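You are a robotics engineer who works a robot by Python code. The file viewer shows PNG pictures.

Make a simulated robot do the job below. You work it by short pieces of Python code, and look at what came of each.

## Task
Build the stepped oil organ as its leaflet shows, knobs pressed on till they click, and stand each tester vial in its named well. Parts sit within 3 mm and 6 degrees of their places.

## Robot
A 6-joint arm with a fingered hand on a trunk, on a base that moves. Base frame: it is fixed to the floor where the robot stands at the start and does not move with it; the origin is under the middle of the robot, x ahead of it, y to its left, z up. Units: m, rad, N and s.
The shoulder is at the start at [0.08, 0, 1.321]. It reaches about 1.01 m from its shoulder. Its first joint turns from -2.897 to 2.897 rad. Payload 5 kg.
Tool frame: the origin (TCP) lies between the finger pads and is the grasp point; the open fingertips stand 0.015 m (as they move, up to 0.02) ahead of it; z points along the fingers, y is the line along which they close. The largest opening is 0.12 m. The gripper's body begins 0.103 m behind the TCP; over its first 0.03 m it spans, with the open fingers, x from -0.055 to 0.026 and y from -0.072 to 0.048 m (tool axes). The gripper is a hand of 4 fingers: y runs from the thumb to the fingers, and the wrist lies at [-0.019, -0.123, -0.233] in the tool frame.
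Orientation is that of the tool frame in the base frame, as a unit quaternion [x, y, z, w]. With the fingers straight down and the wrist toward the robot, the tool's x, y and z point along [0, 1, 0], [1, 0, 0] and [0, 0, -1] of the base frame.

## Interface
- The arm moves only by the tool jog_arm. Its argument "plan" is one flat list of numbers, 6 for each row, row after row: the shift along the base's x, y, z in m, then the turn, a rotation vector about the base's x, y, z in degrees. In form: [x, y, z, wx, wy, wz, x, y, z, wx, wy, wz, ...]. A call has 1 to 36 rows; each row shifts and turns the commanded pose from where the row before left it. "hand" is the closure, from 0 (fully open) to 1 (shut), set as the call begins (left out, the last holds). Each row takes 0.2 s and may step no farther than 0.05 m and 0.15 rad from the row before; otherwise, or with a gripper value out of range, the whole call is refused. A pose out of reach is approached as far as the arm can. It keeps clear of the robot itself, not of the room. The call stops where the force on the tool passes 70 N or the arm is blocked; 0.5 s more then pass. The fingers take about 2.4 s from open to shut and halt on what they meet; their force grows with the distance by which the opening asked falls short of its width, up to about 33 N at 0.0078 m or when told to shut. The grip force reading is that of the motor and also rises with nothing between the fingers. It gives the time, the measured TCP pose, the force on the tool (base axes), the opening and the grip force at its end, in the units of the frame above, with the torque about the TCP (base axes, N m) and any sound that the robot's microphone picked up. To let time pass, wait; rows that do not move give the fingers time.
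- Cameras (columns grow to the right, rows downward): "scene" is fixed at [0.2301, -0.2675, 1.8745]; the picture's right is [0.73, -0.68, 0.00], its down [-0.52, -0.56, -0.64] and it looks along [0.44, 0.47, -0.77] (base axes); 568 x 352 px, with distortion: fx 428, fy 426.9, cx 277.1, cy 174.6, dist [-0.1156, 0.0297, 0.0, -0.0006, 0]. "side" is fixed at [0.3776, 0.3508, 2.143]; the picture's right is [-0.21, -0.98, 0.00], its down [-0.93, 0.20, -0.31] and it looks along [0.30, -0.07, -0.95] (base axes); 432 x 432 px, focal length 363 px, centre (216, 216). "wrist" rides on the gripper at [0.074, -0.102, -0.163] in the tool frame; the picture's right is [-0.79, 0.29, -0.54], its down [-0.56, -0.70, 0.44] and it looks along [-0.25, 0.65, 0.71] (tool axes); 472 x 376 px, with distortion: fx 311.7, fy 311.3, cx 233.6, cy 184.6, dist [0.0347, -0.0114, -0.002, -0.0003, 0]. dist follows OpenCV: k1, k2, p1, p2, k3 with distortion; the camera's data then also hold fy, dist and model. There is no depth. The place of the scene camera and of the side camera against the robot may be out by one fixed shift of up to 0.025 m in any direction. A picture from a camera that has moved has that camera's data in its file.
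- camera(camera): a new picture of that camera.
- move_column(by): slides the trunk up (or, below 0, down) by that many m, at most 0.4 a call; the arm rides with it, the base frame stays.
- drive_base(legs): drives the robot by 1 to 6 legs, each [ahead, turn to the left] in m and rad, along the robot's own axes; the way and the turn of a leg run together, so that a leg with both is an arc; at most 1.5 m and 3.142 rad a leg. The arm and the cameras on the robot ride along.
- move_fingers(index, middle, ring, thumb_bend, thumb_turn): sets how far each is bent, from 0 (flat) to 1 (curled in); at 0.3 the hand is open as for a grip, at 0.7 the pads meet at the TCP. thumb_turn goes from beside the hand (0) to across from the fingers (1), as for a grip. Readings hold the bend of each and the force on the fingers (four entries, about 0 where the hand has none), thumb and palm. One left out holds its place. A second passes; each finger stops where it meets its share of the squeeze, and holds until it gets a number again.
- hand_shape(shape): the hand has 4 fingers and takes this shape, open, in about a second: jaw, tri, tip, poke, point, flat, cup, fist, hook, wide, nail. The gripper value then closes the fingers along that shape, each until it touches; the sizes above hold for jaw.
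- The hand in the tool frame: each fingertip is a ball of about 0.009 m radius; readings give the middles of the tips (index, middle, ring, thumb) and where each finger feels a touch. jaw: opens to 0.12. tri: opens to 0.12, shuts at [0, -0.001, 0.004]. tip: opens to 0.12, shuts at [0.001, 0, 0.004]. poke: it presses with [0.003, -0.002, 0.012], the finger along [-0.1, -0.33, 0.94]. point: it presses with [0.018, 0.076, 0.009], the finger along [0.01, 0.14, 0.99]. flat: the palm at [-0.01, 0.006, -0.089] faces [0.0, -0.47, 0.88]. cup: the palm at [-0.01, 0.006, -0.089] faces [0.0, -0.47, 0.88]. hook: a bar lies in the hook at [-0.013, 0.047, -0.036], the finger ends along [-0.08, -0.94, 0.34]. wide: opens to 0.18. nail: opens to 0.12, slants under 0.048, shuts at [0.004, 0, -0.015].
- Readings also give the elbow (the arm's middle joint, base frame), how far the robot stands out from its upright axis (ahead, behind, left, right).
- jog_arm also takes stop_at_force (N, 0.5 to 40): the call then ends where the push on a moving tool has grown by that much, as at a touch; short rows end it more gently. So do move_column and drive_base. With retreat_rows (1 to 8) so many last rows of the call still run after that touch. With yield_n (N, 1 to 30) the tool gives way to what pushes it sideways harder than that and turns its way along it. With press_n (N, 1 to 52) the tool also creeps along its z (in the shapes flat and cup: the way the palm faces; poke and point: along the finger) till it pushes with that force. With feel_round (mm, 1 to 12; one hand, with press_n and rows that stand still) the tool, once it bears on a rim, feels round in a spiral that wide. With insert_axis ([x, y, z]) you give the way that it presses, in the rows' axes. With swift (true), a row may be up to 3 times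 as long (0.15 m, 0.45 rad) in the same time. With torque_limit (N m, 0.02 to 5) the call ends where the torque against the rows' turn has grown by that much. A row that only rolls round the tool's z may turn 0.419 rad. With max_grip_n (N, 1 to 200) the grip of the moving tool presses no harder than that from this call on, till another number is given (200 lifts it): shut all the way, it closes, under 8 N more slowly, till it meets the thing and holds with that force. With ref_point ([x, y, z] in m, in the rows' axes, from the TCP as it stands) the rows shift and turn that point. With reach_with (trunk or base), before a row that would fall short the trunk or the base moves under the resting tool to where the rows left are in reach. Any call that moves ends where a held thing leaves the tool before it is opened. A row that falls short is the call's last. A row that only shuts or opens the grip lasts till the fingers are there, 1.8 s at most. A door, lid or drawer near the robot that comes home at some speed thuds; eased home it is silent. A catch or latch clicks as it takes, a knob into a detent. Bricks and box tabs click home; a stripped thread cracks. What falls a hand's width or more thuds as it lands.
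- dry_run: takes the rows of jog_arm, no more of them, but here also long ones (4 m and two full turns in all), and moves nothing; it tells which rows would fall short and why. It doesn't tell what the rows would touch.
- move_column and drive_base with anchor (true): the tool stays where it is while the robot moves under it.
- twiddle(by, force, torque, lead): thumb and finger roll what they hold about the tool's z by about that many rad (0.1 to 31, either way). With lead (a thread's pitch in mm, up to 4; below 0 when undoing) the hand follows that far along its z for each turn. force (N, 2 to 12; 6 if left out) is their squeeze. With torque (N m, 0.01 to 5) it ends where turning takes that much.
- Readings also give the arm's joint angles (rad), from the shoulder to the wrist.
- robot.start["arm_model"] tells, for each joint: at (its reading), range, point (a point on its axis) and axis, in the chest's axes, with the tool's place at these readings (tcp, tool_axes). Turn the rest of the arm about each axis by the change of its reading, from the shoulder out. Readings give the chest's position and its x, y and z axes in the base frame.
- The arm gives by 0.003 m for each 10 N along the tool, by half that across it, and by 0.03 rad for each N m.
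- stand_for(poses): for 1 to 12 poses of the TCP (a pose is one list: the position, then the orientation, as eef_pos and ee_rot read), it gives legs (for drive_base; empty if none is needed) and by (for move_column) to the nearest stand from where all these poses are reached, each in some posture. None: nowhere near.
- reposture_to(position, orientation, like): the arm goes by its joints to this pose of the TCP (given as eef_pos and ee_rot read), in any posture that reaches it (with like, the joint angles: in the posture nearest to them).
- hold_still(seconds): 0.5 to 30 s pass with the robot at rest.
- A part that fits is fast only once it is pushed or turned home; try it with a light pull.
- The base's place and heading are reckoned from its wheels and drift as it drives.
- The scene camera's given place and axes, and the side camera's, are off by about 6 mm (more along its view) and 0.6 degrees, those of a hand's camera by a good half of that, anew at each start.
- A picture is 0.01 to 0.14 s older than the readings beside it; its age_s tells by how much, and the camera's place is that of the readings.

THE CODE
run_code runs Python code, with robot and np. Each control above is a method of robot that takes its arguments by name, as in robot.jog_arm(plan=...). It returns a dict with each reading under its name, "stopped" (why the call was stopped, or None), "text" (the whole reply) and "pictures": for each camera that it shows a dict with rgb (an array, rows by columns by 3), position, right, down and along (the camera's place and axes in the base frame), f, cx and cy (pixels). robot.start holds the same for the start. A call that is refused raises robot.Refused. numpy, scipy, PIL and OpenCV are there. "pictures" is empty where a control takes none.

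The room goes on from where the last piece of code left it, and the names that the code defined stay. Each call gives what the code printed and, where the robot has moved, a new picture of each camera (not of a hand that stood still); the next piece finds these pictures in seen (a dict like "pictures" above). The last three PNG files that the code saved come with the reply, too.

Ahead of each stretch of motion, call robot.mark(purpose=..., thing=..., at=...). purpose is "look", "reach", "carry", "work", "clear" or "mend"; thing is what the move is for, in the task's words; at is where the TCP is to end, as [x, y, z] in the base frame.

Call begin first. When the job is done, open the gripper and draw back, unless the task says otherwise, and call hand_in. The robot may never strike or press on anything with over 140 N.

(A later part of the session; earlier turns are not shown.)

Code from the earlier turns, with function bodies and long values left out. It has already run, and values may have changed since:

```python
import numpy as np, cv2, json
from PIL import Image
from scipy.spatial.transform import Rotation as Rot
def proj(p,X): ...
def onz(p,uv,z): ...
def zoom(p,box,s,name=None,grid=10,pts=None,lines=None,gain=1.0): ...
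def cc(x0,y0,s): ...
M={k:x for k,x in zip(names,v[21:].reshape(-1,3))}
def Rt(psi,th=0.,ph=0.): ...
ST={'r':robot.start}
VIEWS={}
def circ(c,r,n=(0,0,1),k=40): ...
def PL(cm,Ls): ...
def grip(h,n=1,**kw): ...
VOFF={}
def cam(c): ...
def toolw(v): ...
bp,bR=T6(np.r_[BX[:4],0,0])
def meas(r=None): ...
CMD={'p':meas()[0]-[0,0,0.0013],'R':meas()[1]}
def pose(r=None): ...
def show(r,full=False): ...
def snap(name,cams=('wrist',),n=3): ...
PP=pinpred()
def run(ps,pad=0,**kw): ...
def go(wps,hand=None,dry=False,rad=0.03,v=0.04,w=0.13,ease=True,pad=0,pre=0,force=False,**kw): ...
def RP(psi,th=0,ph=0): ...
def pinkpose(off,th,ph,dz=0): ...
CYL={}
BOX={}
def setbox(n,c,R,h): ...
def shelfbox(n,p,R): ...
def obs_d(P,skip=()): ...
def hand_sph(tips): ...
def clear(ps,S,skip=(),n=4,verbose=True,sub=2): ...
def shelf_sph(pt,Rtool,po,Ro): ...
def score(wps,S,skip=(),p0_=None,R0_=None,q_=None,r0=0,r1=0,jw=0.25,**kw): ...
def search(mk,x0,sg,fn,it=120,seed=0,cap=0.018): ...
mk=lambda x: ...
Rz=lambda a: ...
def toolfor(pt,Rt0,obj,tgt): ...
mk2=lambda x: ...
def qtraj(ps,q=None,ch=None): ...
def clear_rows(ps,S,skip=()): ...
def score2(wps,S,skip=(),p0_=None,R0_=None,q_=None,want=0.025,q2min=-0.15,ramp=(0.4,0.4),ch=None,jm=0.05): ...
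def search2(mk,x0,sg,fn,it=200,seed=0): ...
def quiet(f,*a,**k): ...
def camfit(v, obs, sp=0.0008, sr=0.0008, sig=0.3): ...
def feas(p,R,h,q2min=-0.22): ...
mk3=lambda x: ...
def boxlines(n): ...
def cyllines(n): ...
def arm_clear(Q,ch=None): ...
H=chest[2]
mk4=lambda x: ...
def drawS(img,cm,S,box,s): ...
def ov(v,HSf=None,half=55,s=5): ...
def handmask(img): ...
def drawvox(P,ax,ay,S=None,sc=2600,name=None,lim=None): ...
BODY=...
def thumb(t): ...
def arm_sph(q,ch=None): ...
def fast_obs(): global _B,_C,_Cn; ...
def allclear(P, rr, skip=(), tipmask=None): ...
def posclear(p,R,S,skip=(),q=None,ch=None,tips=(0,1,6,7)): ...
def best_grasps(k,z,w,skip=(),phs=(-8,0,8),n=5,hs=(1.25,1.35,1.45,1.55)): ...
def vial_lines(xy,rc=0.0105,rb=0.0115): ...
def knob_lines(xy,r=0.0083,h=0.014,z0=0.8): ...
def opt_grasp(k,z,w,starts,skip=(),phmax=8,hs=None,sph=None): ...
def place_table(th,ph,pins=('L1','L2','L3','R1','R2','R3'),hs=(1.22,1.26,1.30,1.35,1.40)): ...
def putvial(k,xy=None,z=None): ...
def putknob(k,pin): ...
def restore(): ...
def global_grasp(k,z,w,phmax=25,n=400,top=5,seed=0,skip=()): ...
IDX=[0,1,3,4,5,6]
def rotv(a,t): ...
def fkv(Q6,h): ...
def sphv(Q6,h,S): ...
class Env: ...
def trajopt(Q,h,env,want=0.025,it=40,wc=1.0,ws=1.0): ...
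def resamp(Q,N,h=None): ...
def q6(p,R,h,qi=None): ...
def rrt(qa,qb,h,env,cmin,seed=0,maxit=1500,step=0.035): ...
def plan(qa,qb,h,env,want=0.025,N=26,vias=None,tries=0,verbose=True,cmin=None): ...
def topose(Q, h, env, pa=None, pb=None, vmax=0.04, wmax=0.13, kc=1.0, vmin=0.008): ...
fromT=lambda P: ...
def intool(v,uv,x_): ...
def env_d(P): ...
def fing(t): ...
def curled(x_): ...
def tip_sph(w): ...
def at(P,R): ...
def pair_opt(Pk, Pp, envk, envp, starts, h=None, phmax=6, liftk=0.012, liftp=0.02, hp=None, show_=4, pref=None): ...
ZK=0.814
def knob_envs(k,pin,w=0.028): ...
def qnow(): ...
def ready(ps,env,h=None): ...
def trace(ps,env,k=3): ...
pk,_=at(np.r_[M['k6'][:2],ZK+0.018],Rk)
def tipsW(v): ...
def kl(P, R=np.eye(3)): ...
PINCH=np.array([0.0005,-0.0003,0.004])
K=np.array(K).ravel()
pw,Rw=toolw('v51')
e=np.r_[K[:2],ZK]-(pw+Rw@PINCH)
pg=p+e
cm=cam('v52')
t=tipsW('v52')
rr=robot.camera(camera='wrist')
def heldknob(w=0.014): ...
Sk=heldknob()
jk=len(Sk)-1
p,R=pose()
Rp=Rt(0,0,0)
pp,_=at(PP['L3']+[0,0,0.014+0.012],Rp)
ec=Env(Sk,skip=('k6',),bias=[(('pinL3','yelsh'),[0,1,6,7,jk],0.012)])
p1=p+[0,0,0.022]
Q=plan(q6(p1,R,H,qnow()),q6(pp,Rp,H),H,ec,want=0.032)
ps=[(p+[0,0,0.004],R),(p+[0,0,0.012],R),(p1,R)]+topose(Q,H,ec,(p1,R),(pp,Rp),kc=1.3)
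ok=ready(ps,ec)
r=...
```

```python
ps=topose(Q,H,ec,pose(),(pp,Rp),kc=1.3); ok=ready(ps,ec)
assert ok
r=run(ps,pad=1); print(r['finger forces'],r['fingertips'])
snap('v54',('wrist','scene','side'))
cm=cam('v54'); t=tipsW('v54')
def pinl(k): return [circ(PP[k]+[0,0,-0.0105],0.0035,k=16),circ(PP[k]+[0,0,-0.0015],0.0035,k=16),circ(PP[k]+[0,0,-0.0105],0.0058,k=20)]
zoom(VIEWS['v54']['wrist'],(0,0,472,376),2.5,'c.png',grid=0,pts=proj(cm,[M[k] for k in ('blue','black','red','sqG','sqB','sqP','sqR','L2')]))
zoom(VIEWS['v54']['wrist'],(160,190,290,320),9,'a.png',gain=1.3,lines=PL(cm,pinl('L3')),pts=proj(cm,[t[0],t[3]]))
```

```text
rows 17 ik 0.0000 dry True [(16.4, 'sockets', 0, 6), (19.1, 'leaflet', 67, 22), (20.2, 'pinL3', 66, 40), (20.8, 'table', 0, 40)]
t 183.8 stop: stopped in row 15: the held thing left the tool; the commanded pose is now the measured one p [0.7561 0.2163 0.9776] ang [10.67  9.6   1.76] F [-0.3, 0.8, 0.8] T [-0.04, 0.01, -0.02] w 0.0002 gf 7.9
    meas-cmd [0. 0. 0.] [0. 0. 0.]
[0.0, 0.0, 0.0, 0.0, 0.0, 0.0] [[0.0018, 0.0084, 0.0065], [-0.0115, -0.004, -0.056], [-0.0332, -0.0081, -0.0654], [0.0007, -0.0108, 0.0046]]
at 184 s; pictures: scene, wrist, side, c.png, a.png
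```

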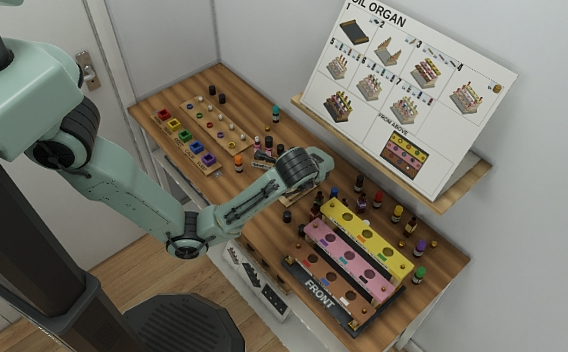

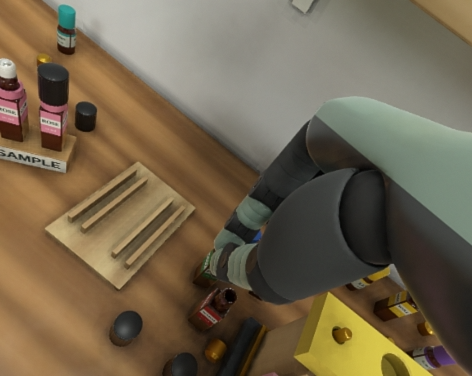

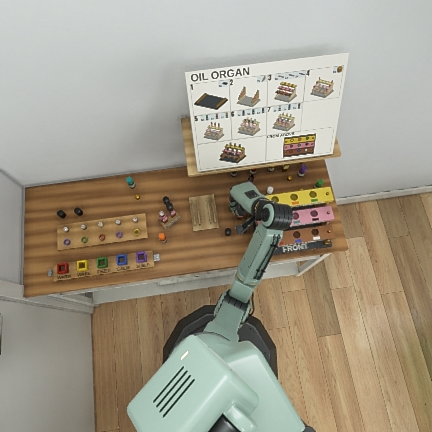

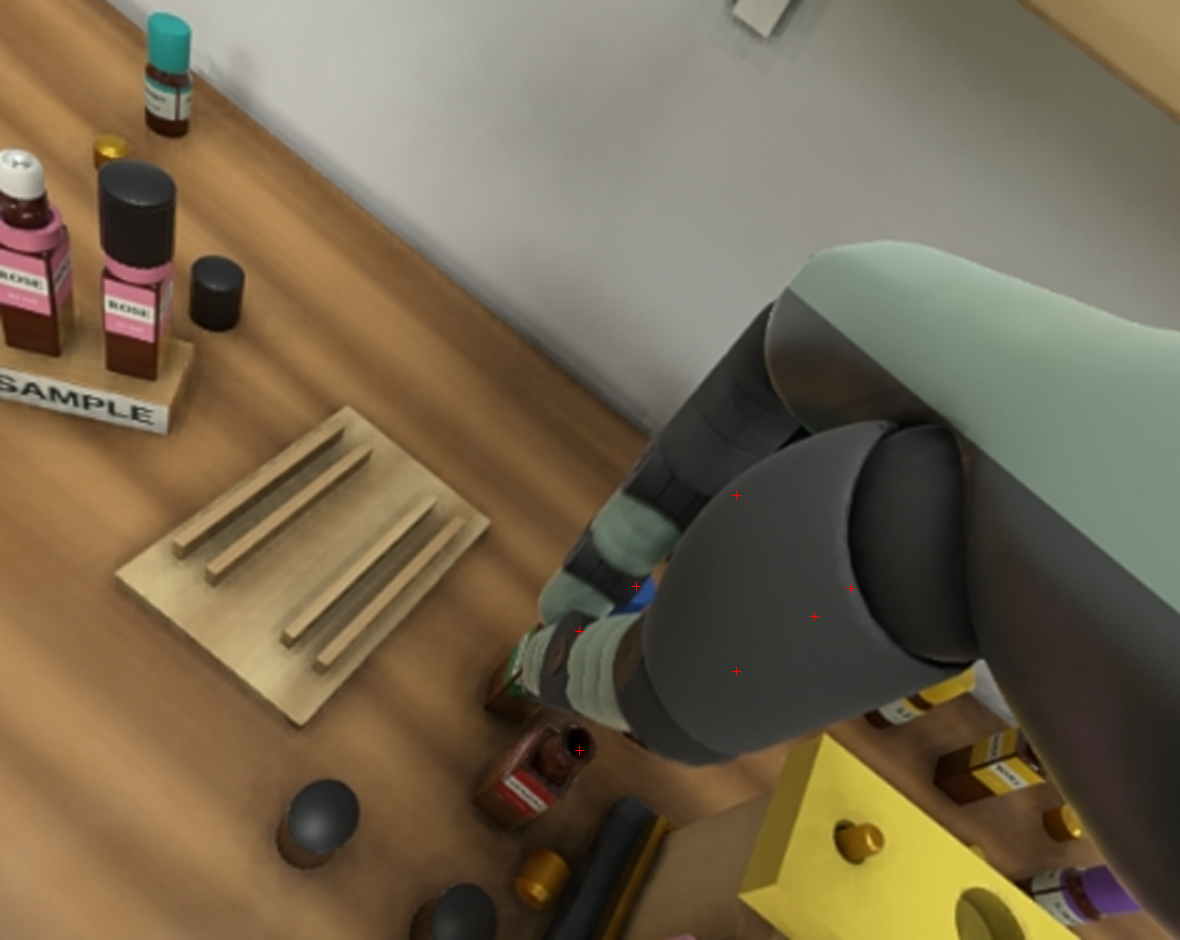

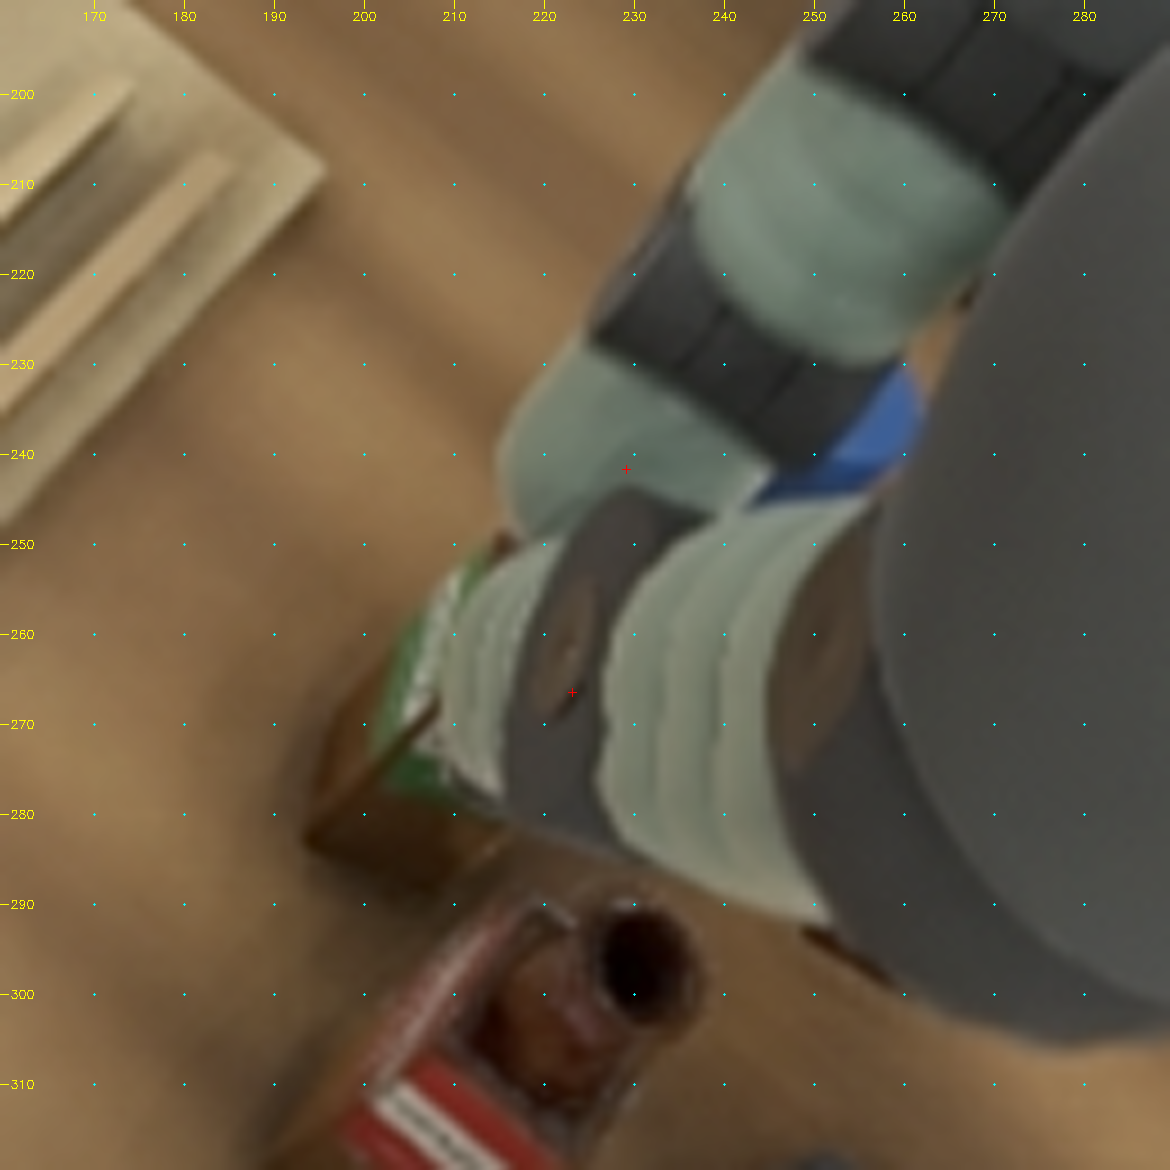

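```python
print(ST['r']['text'][:1200])
V=VIEWS['v54']
zoom(V['wrist'],(150,280,280,376),9,'a.png',gain=1.5)
d=zoom(V['side'],(215,185,275,250),9,None,gain=1.3); s=zoom(V['scene'],(275,185,350,250),9,None,gain=1.3)
d0=zoom(VIEWS['v51']['side'],(215,185,275,250),9,None,gain=1.3); s0=zoom(VIEWS['v51']['scene'],(275,185,350,250),9,None,gain=1.3)
Image.fromarray(np.vstack([np.hstack([d,s]),np.hstack([d0,s0])])).save('b.png')
```

```text
time_s: 183.8
eef_pos: [0.7559, 0.2169, 0.9778]
ee_rot: [0.637, 0.766, 0.065, -0.054]
ft_force: [-0.3, 0.8, 0.8]
wrist_torque: [-0.04, 0.01, -0.02]
gripper_width: 0.0002
gripper_force: 7.9
shape: tip
bend: [0.67, 0.93, 0.95, 0.7, 1.0]
finger forces: [0.0, 0.0, 0.0, 0.0, 0.0, 0.0]
fingertips: [[0.0018, 0.0084, 0.0065], [-0.0115, -0.004, -0.056], [-0.0332, -0.0081, -0.0654], [0.0007, -0.0108, 0.0046]]
joint angles: [0.997, 0.312, 0.0, 2.082, 0.637, -1.929, -0.419]
elbow: [0.437, 0.296, 0.9775]
joints allow a turn about the tool's z of: [1.047, -0.349]
trunk travel left (down, up): [-0.631, 0.209]
robot x, y, heading: [0.2326, 0.3711, 0.329]
stands out: [0.495, 0.296, 0.338, 0.408]
chest position: [0.2318, 0.3703, 1.3525]
chest axes: [[0.946, 0.3243, -0.0006], [-0.3243, 0.946, -0.0016], [0.0, 0.0017, 1.0]]
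stopped in row 15: the held thing left the tool; the commanded pose is now the measured one
at 184 s; pictures: a.png, b.png
```

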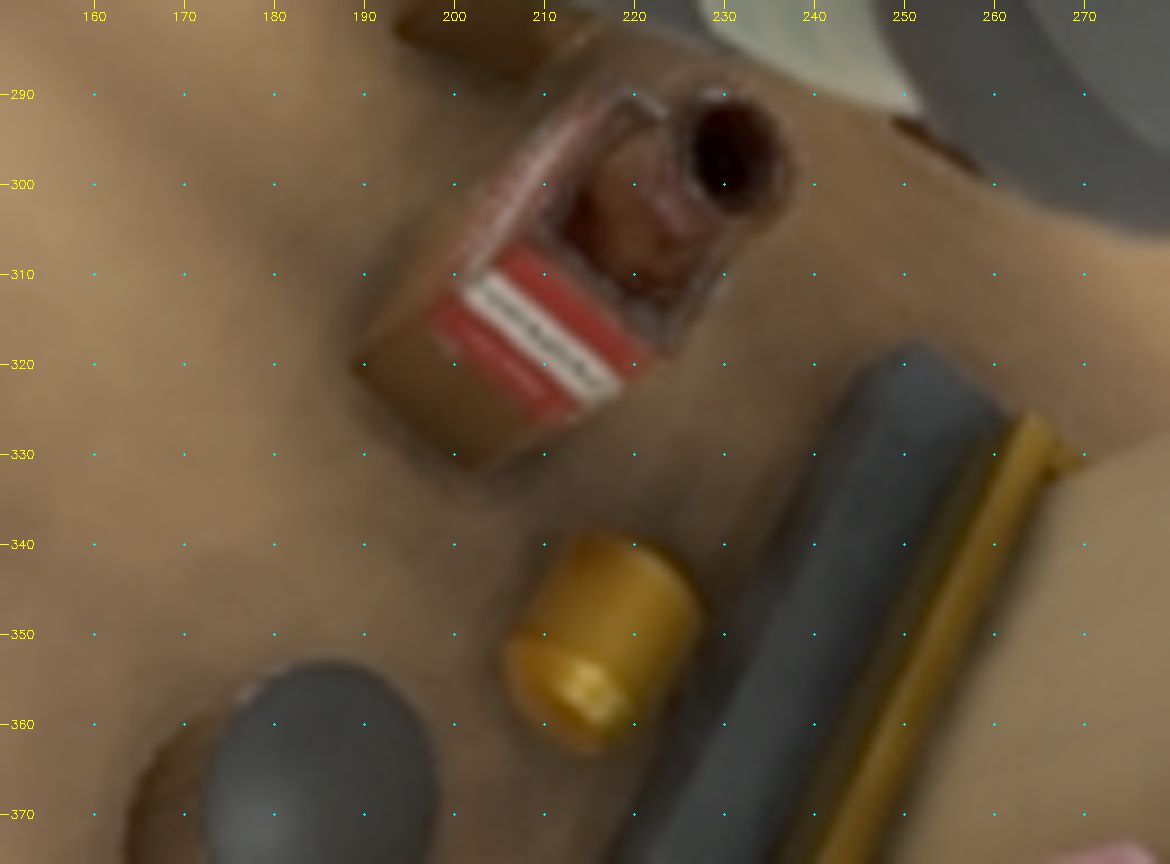

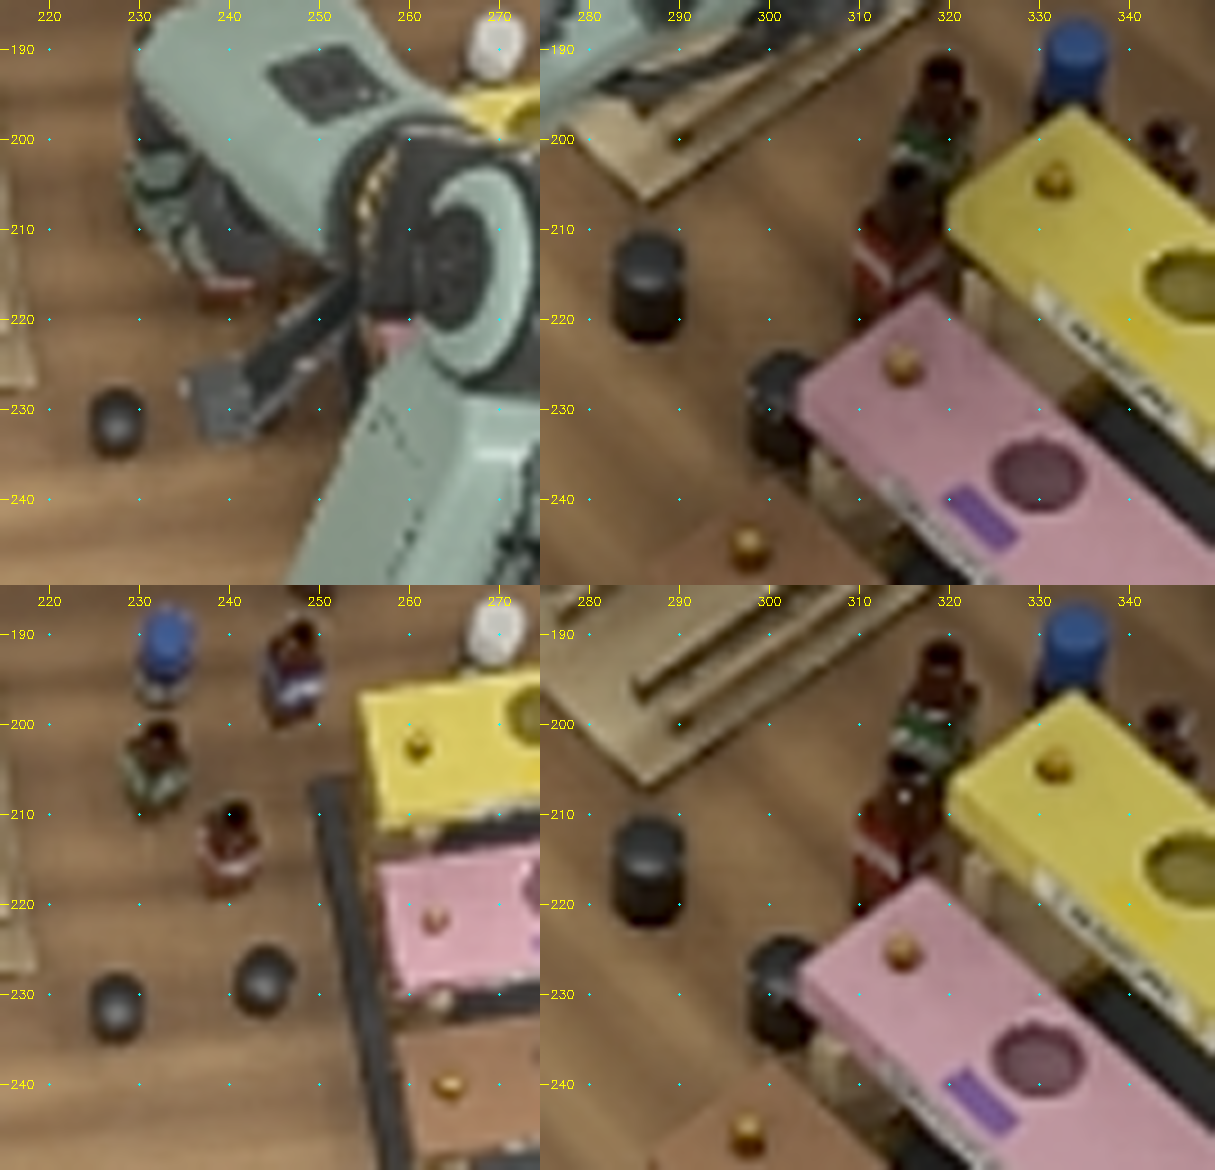

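```python
snap('v54',('wrist','scene','side'),n=6)
w=VIEWS['v54']['wrist']; cm=cam('v54')
c=cc(0,0,2.5); ca=cc(150,280,9)
camfit('v54',[('sqR',ca(738,160)),('L3',c(867,839)),('teal',c(171,27)),('cap3',ca(322,790)),('cap5',c(217,274))],sp=0.0015,sr=0.0015)
cm=cam('v54')
print('cap4',onz(cm,c(325,812),0.829),'cap3',onz(cm,ca(322,790),0.829))
for nm,pt in (('sqR a',(350,362)),('sqR b',(470,470))): print(nm,onz(cm,ca(*pt),0.8))
for nm,pt in (('sqR sh1',(515,238)),('sqR sh2',(665,358)),('sqR sh3',(630,92))): print(nm,onz(cm,ca(*pt),0.860))
for nm,pt,z in (('plate corner',(915,342),0.8127),('plate top edge',(655,860),0.8127),('plate bottom edge',(770,530),0.8),('plate bottom edge',(612,860),0.8)): print(nm,onz(cm,ca(*pt),z))
Kc=np.array(onz(cm,ca(603,640),0.809)).ravel(); print(Kc)
def lying(c,yaw_):
    n=np.array([np.cos(np.radians(yaw_)),np.sin(np.radians(yaw_)),0]); R=np.c_[np.cross([0,0,1.],n),[0,0,1.],n]
    return c-n*0.0085,R
Ls=kl(*lying(Kc,178))+cyllines('cap3')+boxlines('plate')
zoom(w,(150,280,280,376),9,'a.png',gain=1.5,lines=PL(cm,Ls),grid=0)
zoom(w,(195,325,245,376),20,'b.png',gain=1.5,grid=10)
```

```text
v54 off [-0.4 -0.9  0.9 -1.9  3.4 -2.2] res [-0.9  0.3  0.5 -1.3  0.3 -0.1 -0.3  0.4  0.2  0.4]
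cap4 [0.7248 0.2399 0.829 ] cap3 [0.7235 0.1759 0.829 ]
sqR a [0.7697 0.1917 0.8   ]
sqR b [0.7679 0.1726 0.8   ]
sqR sh1 [0.7676 0.1919 0.86  ]
sqR sh2 [0.7668 0.1719 0.86  ]
sqR sh3 [0.7885 0.1888 0.86  ]
plate corner [0.8084 0.133  0.8127]
plate top edge [0.7416 0.1364 0.8127]
plate bottom edge [0.7835 0.1362 0.8   ]
plate bottom edge [0.7428 0.137  0.8   ]
[0.7582 0.1514 0.809 ]
at 184 s; pictures: a.png, b.png
```

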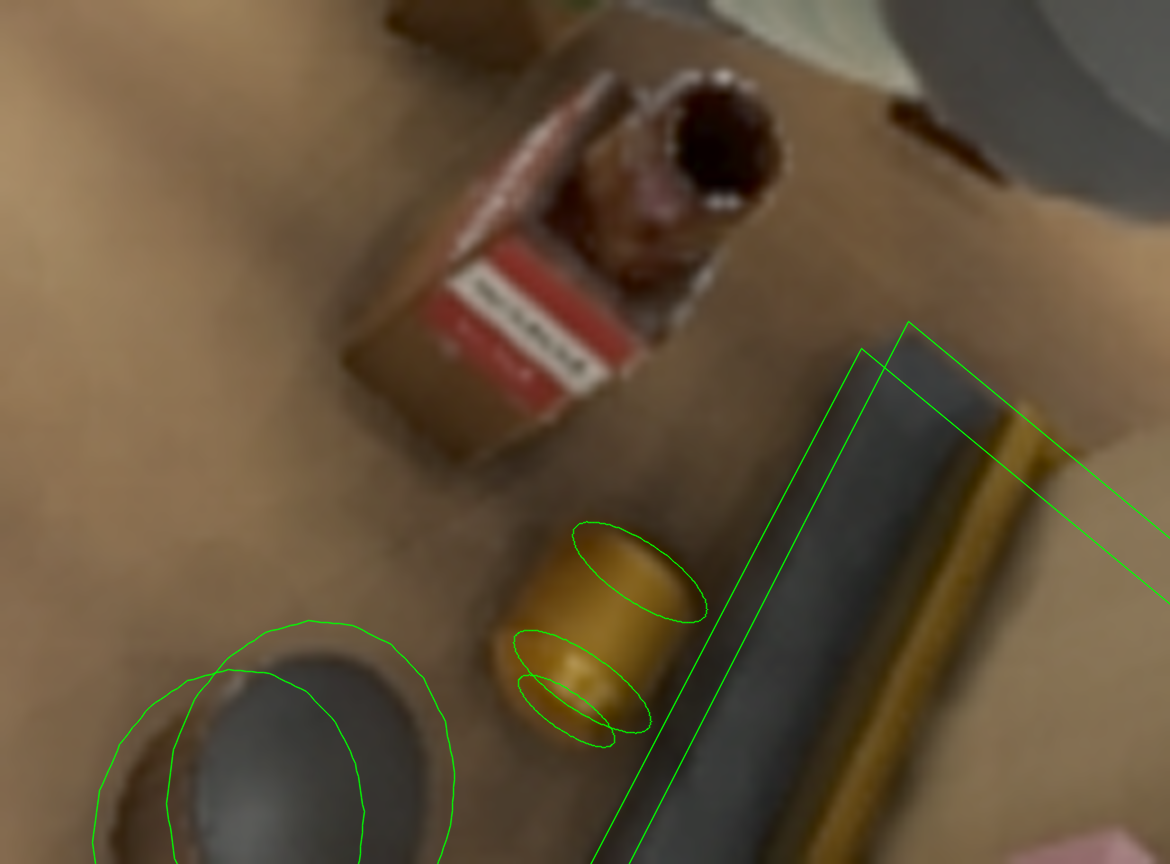

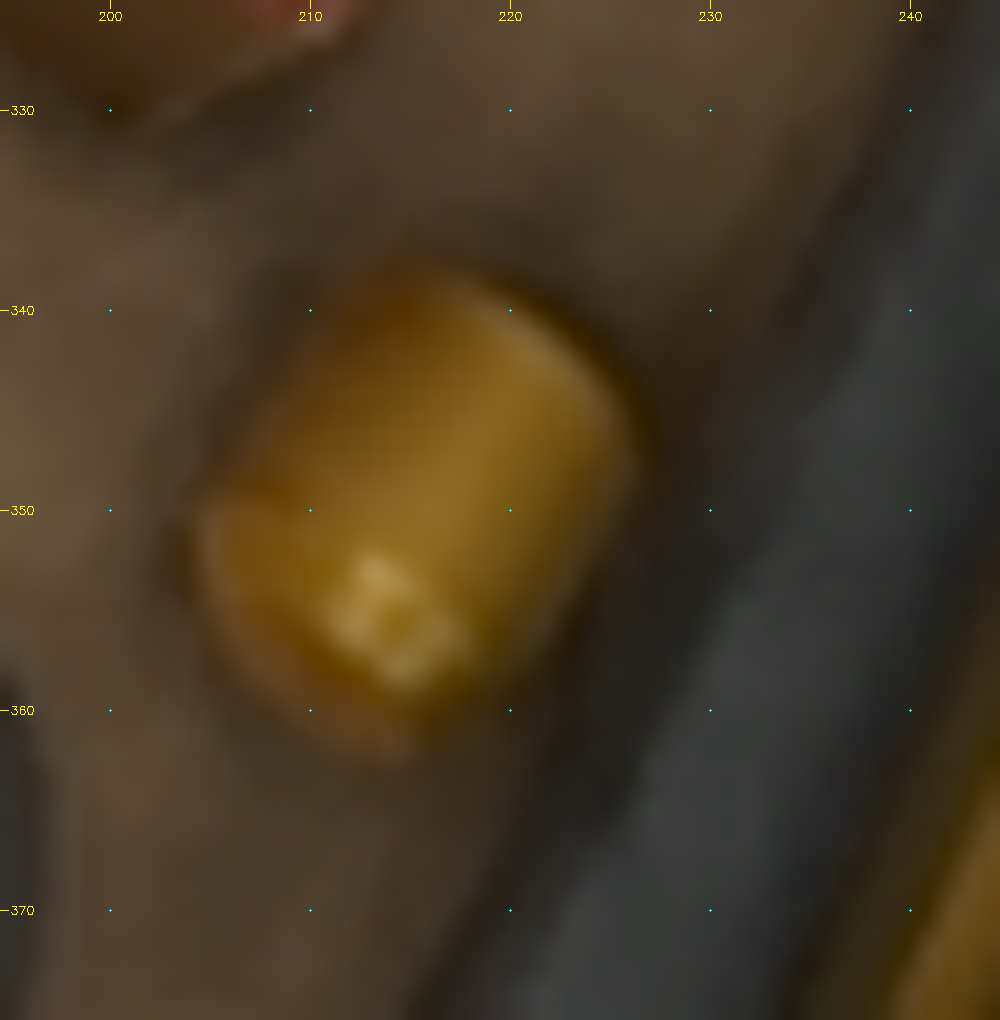

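```python
VOFF.pop('v54'); cm=cam('v54')
zoom(w,(0,0,472,376),2.5,'c.png',grid=0,pts=proj(cm,[M[k] for k in ('sqR','L3','teal','cap3','cap5','sw','sb','rk3','rk4','rk1','rk2')]))
camfit('v54',[('sqR',ca(728,146)),('cap3',ca(312,778))],sp=0.001,sr=0.0007)
cm=cam('v54')
for nm,pt in (('sqR a',(342,357)),('sqR b',(460,465))): print(nm,onz(cm,ca(*pt),0.8))
for nm,pt,z in (('plate corner',(905,335),0.8127),('plate top edge',(645,860),0.8127),('plate bottom edge',(765,525),0.8),('plate bottom edge',(597,860),0.8)): print(nm,onz(cm,ca(*pt),z))
Kc=np.array(onz(cm,ca(597,634),0.809)).ravel(); print(Kc)
CYL['cap3'][2]=0.012
Ls=kl(*lying(Kc,173))+cyllines('cap3')+boxlines('plate')
zoom(w,(150,280,280,376),9,'a.png',gain=1.5,lines=PL(cm,Ls),grid=0)
```

```text
v54 off [-1.9 -3.  -0.5 -0.3  0.2 -0.1] res [-0.2  0.1  0.3  0.1]
sqR a [0.7688 0.1917 0.8   ]
sqR b [0.7669 0.1729 0.8   ]
plate corner [0.8075 0.1337 0.8127]
plate top edge [0.7403 0.1365 0.8127]
plate bottom edge [0.7829 0.1361 0.8   ]
plate bottom edge [0.7412 0.1376 0.8   ]
[0.7576 0.1513 0.809 ]
at 184 s; pictures: c.png, a.png
```

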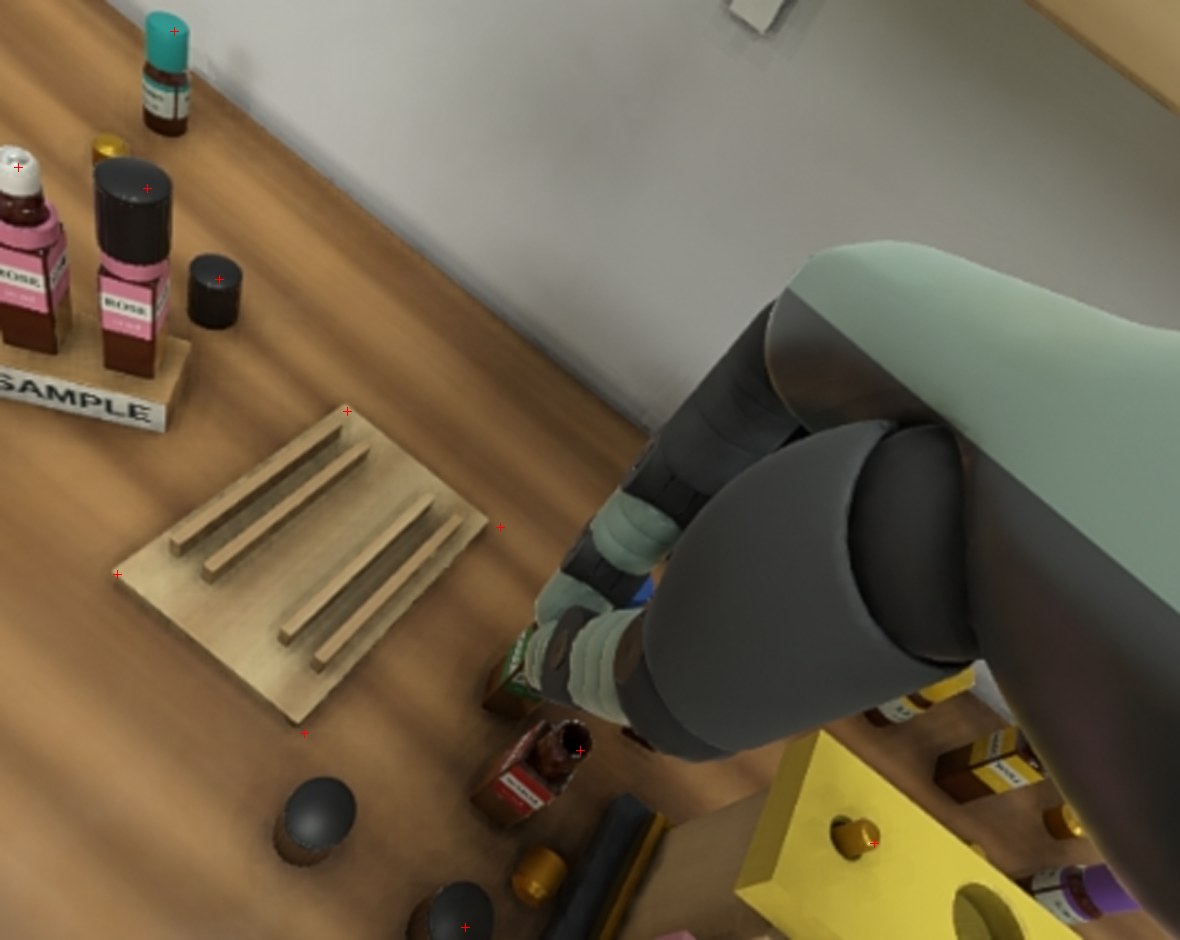

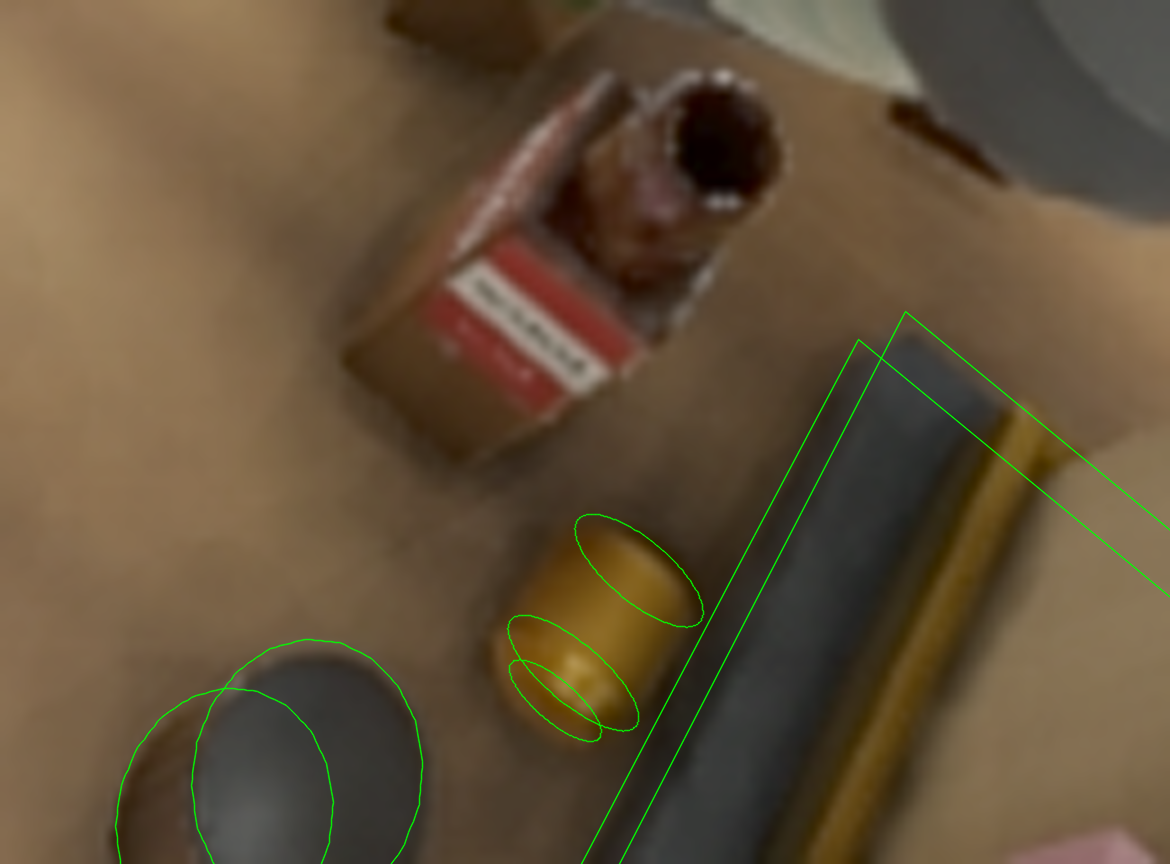

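```python
CMD['p']=toolw('v54')[0]
print(CMD['p'],meas()[0])
CYL['cap4']=[0.7243,0.2395,0.012,0.8,0.83]; CYL['cap3']=[0.7233,0.176,0.012,0.8,0.83]; CYL['cap5'][2]=0.012
CYL.pop('sqR'); setbox('sqR',[0.7775,0.1815,0.831],Rz(-6),[0.0105,0.0105,0.031])
c_=np.mean([M[k] for k in ('bBR','bBL','bFL','bFR')],0); setbox('plate',[c_[0],c_[1],0.8063],bR,[0.1,0.1385,0.0064]); BOX.pop('plate2')
for s in 'LR':
    pt=PP[s+'2']; setbox('slot'+s,[pt[0],pt[1],0.823],bR,[0.094,0.011,0.0115])
CYL['k6']=[0.757,0.1515,0.011,0.8,0.818]; fast_obs()
def point_sph(t,tt=(0.001,-0.011,0.004)):
    t=np.array(t); m=np.array([0.008,0.036,-0.082])
    return np.array([np.r_[t*(1-a)+m*a,r_] for a,r_ in ((0,0.0092),(0.1,0.0095),(0.2,0.0105),(0.33,0.0105),(0.5,0.0115),(0.7,0.012),(0.87,0.013))]+thumb(tt)+curled(-0.014)+curled(-0.035)+BODY)
TI=np.array([0.012,0.118,-0.028]); Sp=point_sph(TI)
def Rfing(az,lean,spin,t=TI):
    # finger leaning by lean toward the azimuth az; spin = azimuth of the hand's back
    d=t-np.array([0.008,0.036,-0.082]); d/=np.linalg.norm(d); R0_=Rt(spin)
    Rv=Rot.align_vectors([[0,0,-1.]],[R0_@d])[0].as_matrix()@R0_
    a=np.radians(az); return Rot.from_rotvec(np.radians(lean)*np.array([-np.sin(a),np.cos(a),0])).as_matrix()@Rv
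epu=Env(Sp,skip=('k6',),bias=[(('table','plate'),[0,1],0.02),('cap3',[0,1,2],0.006)])
def chan(x_): return np.array([x_,0.1502+(0.757-x_)*0.056,0.8115])
out=[]
for spin in range(-135,46,15):
    for az in (90,112,135,157,180):
        for lean in (10,20,30,40):
            R=Rfing(az,lean,spin); Qs=[]; ok=True
            for x_ in (0.780,0.75,0.723,0.70):
                o,q=feas(chan(x_)-R@TI,R,H); Qs.append(q[IDX])
                if not o: ok=False;break
            if ok:
                d=epu.D(np.array(Qs),H)[0].min((0,2)); out.append((round(d.min()*1000,1),spin,az,lean,np.round(d*1000,1).tolist(),epu.rep(np.array(Qs),H,2)))
out.sort(key=lambda t:-t[0]); print(len(out)); [print(t) for t in out[:10]]
```

```text
[0.7542 0.2133 0.977 ] [0.7561 0.2163 0.9776]
96
(np.float64(4.2), -120, 157, 20, [4.7, 4.2, 4.2, 12.2], [(4.2, 'pink', 1, 31), (4.7, 'sqR', 0, 13)])
(np.float64(3.8), -135, 157, 20, [3.8, 5.2, 5.2, 12.2], [(3.8, 'sqR', 0, 13), (4.4, 'sqRn', 0, 13)])
(np.float64(3.7), -135, 157, 30, [4.6, 3.7, 4.3, 11.9], [(3.7, 'cap3', 1, 3), (4.6, 'sqR', 0, 4)])
(np.float64(3.7), -120, 157, 30, [4.6, 3.7, 4.3, 11.9], [(3.7, 'cap3', 1, 3), (4.6, 'sqR', 0, 4)])
(np.float64(3.7), -105, 157, 30, [4.6, 3.7, 4.3, 11.9], [(3.7, 'cap3', 1, 3), (4.6, 'sqR', 0, 4)])
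(np.float64(3.7), -90, 157, 30, [4.6, 3.7, 4.3, 10.6], [(3.7, 'cap3', 1, 3), (4.6, 'sqR', 0, 4)])
(np.float64(-0.4), -135, 135, 20, [-0.4, 7.7, 2.9, 13.1], [(-0.4, 'sqR', 0, 4), (0.2, 'sqRn', 0, 5)])
(np.float64(-0.4), -120, 135, 20, [-0.4, 7.7, 2.9, 13.1], [(-0.4, 'sqR', 0, 4), (0.2, 'sqRn', 0, 5)])
(np.float64(-1.2), -90, 157, 40, [4.6, -1.2, 4.0, 11.2], [(-1.2, 'cap3', 1, 3), (5.5, 'sqR', 0, 3)])
(np.float64(-2.5), -75, 157, 40, [-1.5, -2.5, -2.5, 8.5], [(-2.5, 'brown', 1, 23), (-1.5, 'cap3', 0, 13)])
at 184 s; pictures: none, as the robot has not moved
```

```python
robot.mark(purpose='mend',thing='brass knob',at=[0.72,0.24,0.9])
r=show(robot.move_fingers(index=0.0,middle=1.0,ring=1.0,thumb_bend=0.8)); print(r['bend'],r['fingertips'])
snap('v55',('wrist','scene','side'))
zoom(VIEWS['v55']['wrist'],(0,0,472,376),2.5,'c.png',grid=0,pts=proj(cam('v55'),tipsW('v55')))
o=ov('v55',lambda t:point_sph(t[0],t[3]),half=60,s=4.5); Image.fromarray(np.vstack([np.hstack(o[:2]),np.hstack(o[2:])])).save('a.png')
print(meas()[0]-CMD['p'])
```

```text
t 185.3 stop: None p [0.7546 0.2153 0.9758] ang [10.83  9.75  1.71] F [-0.6, -1.2, 0.0] T [0.0, 0.01, 0.02] w 0.009 gf 0.1
    mean force : [-0.16, 0.2, -0.09]
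[0.51, 1.0, 1.0, 0.79, 1.0] [[0.008, 0.029, 0.0103], [-0.012, -0.0088, -0.0673], [-0.0333, -0.0107, -0.0739], [0.0033, 0.0096, -0.0054]]
[ 0.0005  0.002  -0.0012]
at 185 s; pictures: scene, wrist, side, c.png, a.png
```

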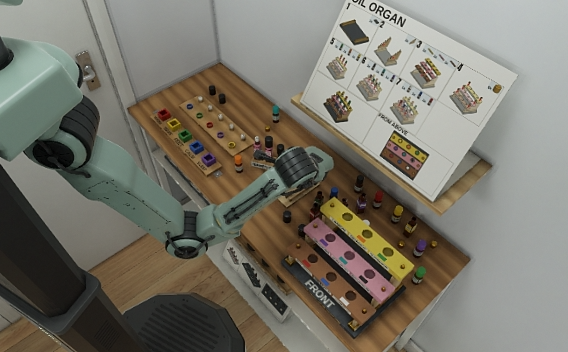

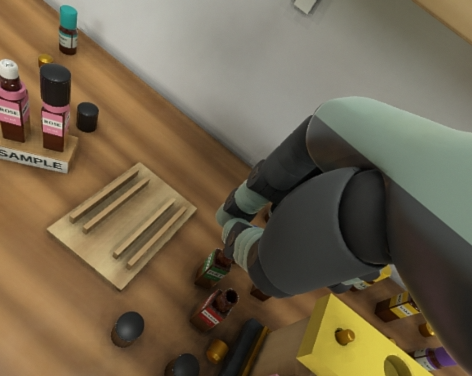

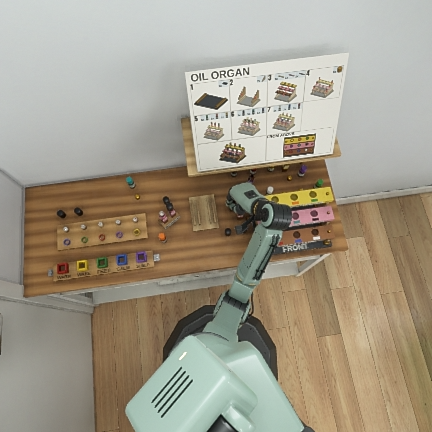

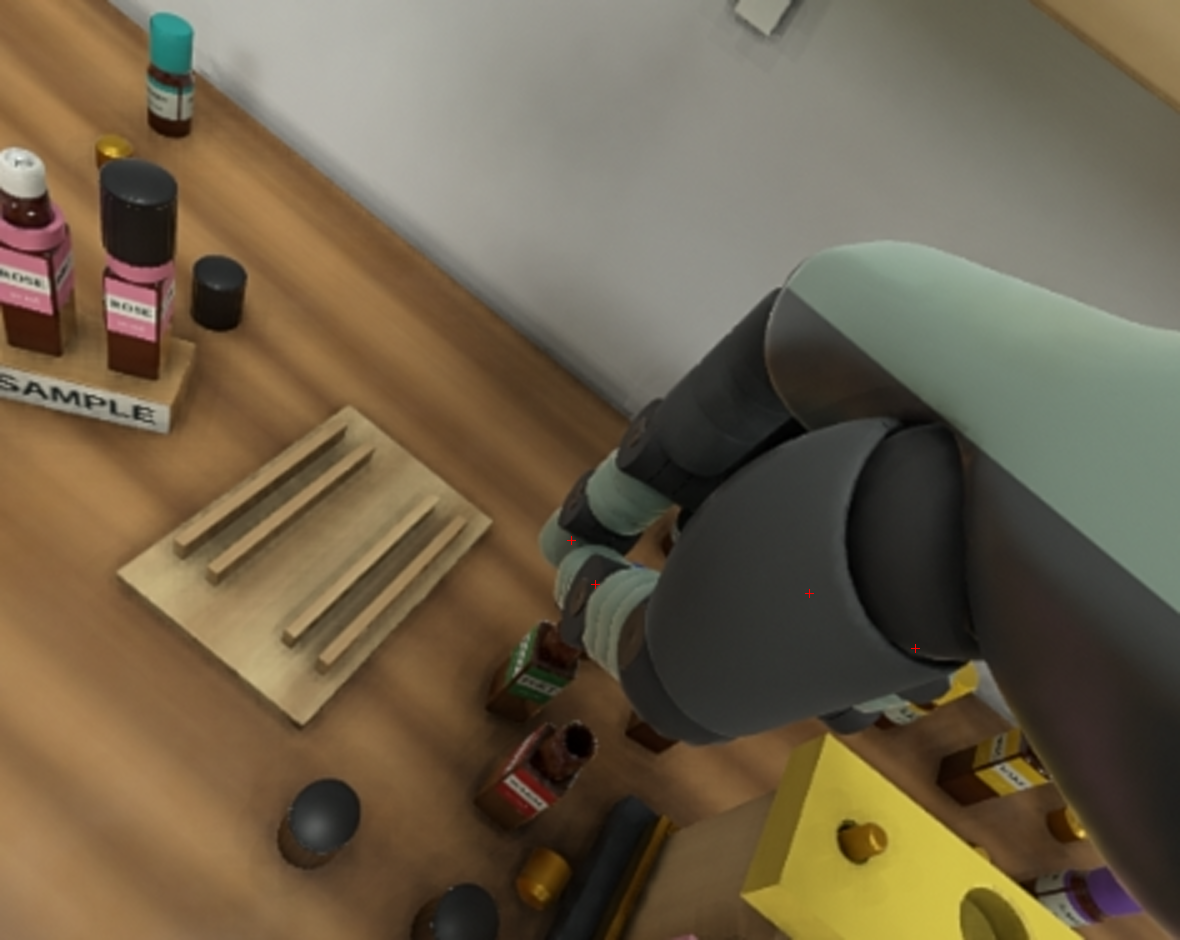

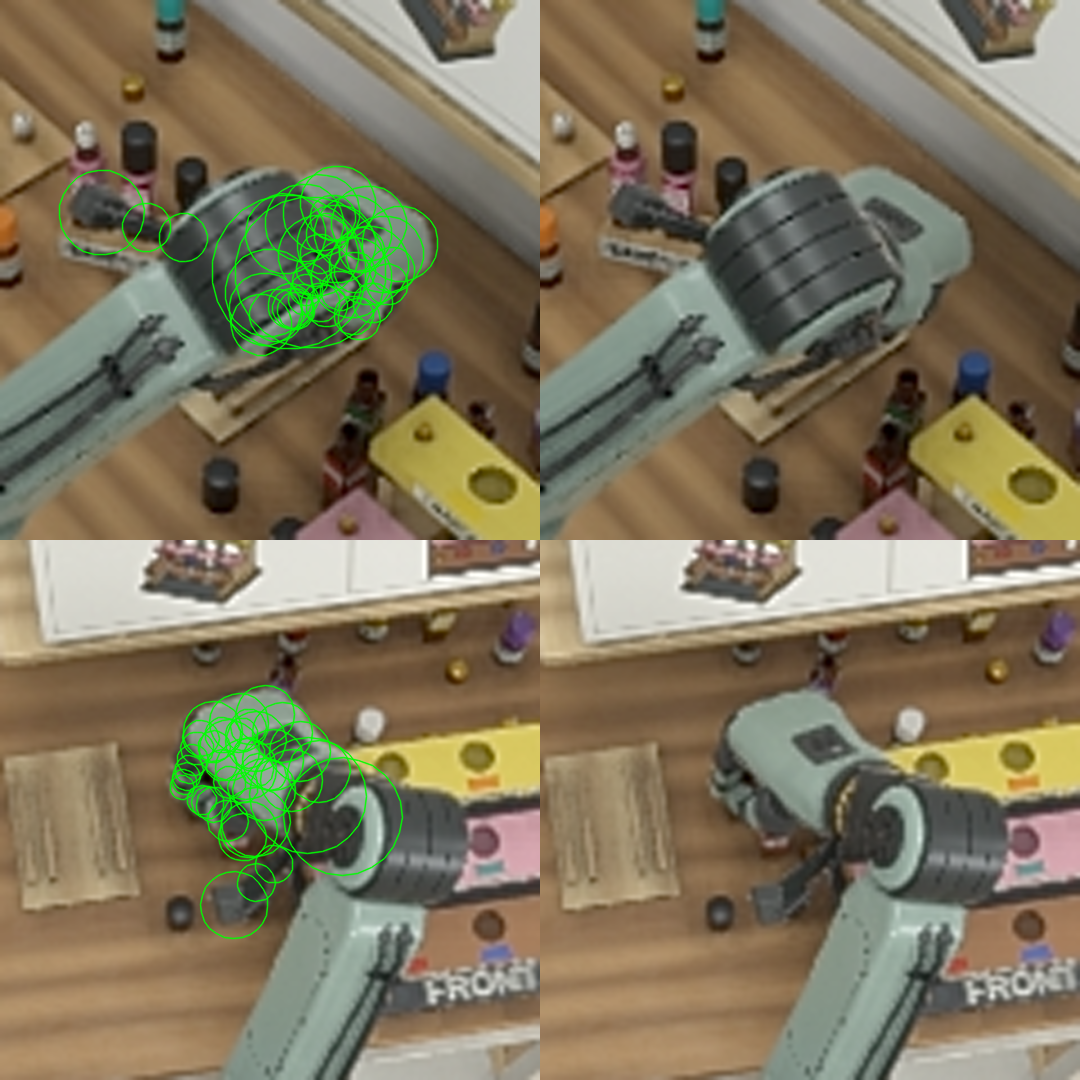

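```python
r=show(robot.move_fingers(index=0.0)); print(r['bend'],r['fingertips'])
snap('v55',('wrist','scene','side'))
zoom(VIEWS['v55']['wrist'],(0,0,472,376),2.5,'c.png',grid=0,pts=proj(cam('v55'),tipsW('v55')))
o=ov('v55',lambda t:point_sph(t[0],t[3]),half=60,s=4.5); Image.fromarray(np.vstack([np.hstack(o[:2]),np.hstack(o[2:])])).save('a.png')
```

```text
t 186.6 stop: None p [0.7546 0.2152 0.9758] ang [10.83  9.76  1.71] F [0.0, 0.1, 0.7] T [-0.02, 0.0, 0.01] w 0.0194 gf 0.1
    mean force : [-0.12, -0.12, -0.17]
[0.44, 1.0, 1.0, 0.79, 1.0] [[0.0088, 0.0418, 0.0097], [-0.012, -0.0088, -0.0673], [-0.0333, -0.0107, -0.0739], [0.0034, 0.0113, -0.0045]]
at 187 s; pictures: scene, wrist, side, c.png, a.png
```

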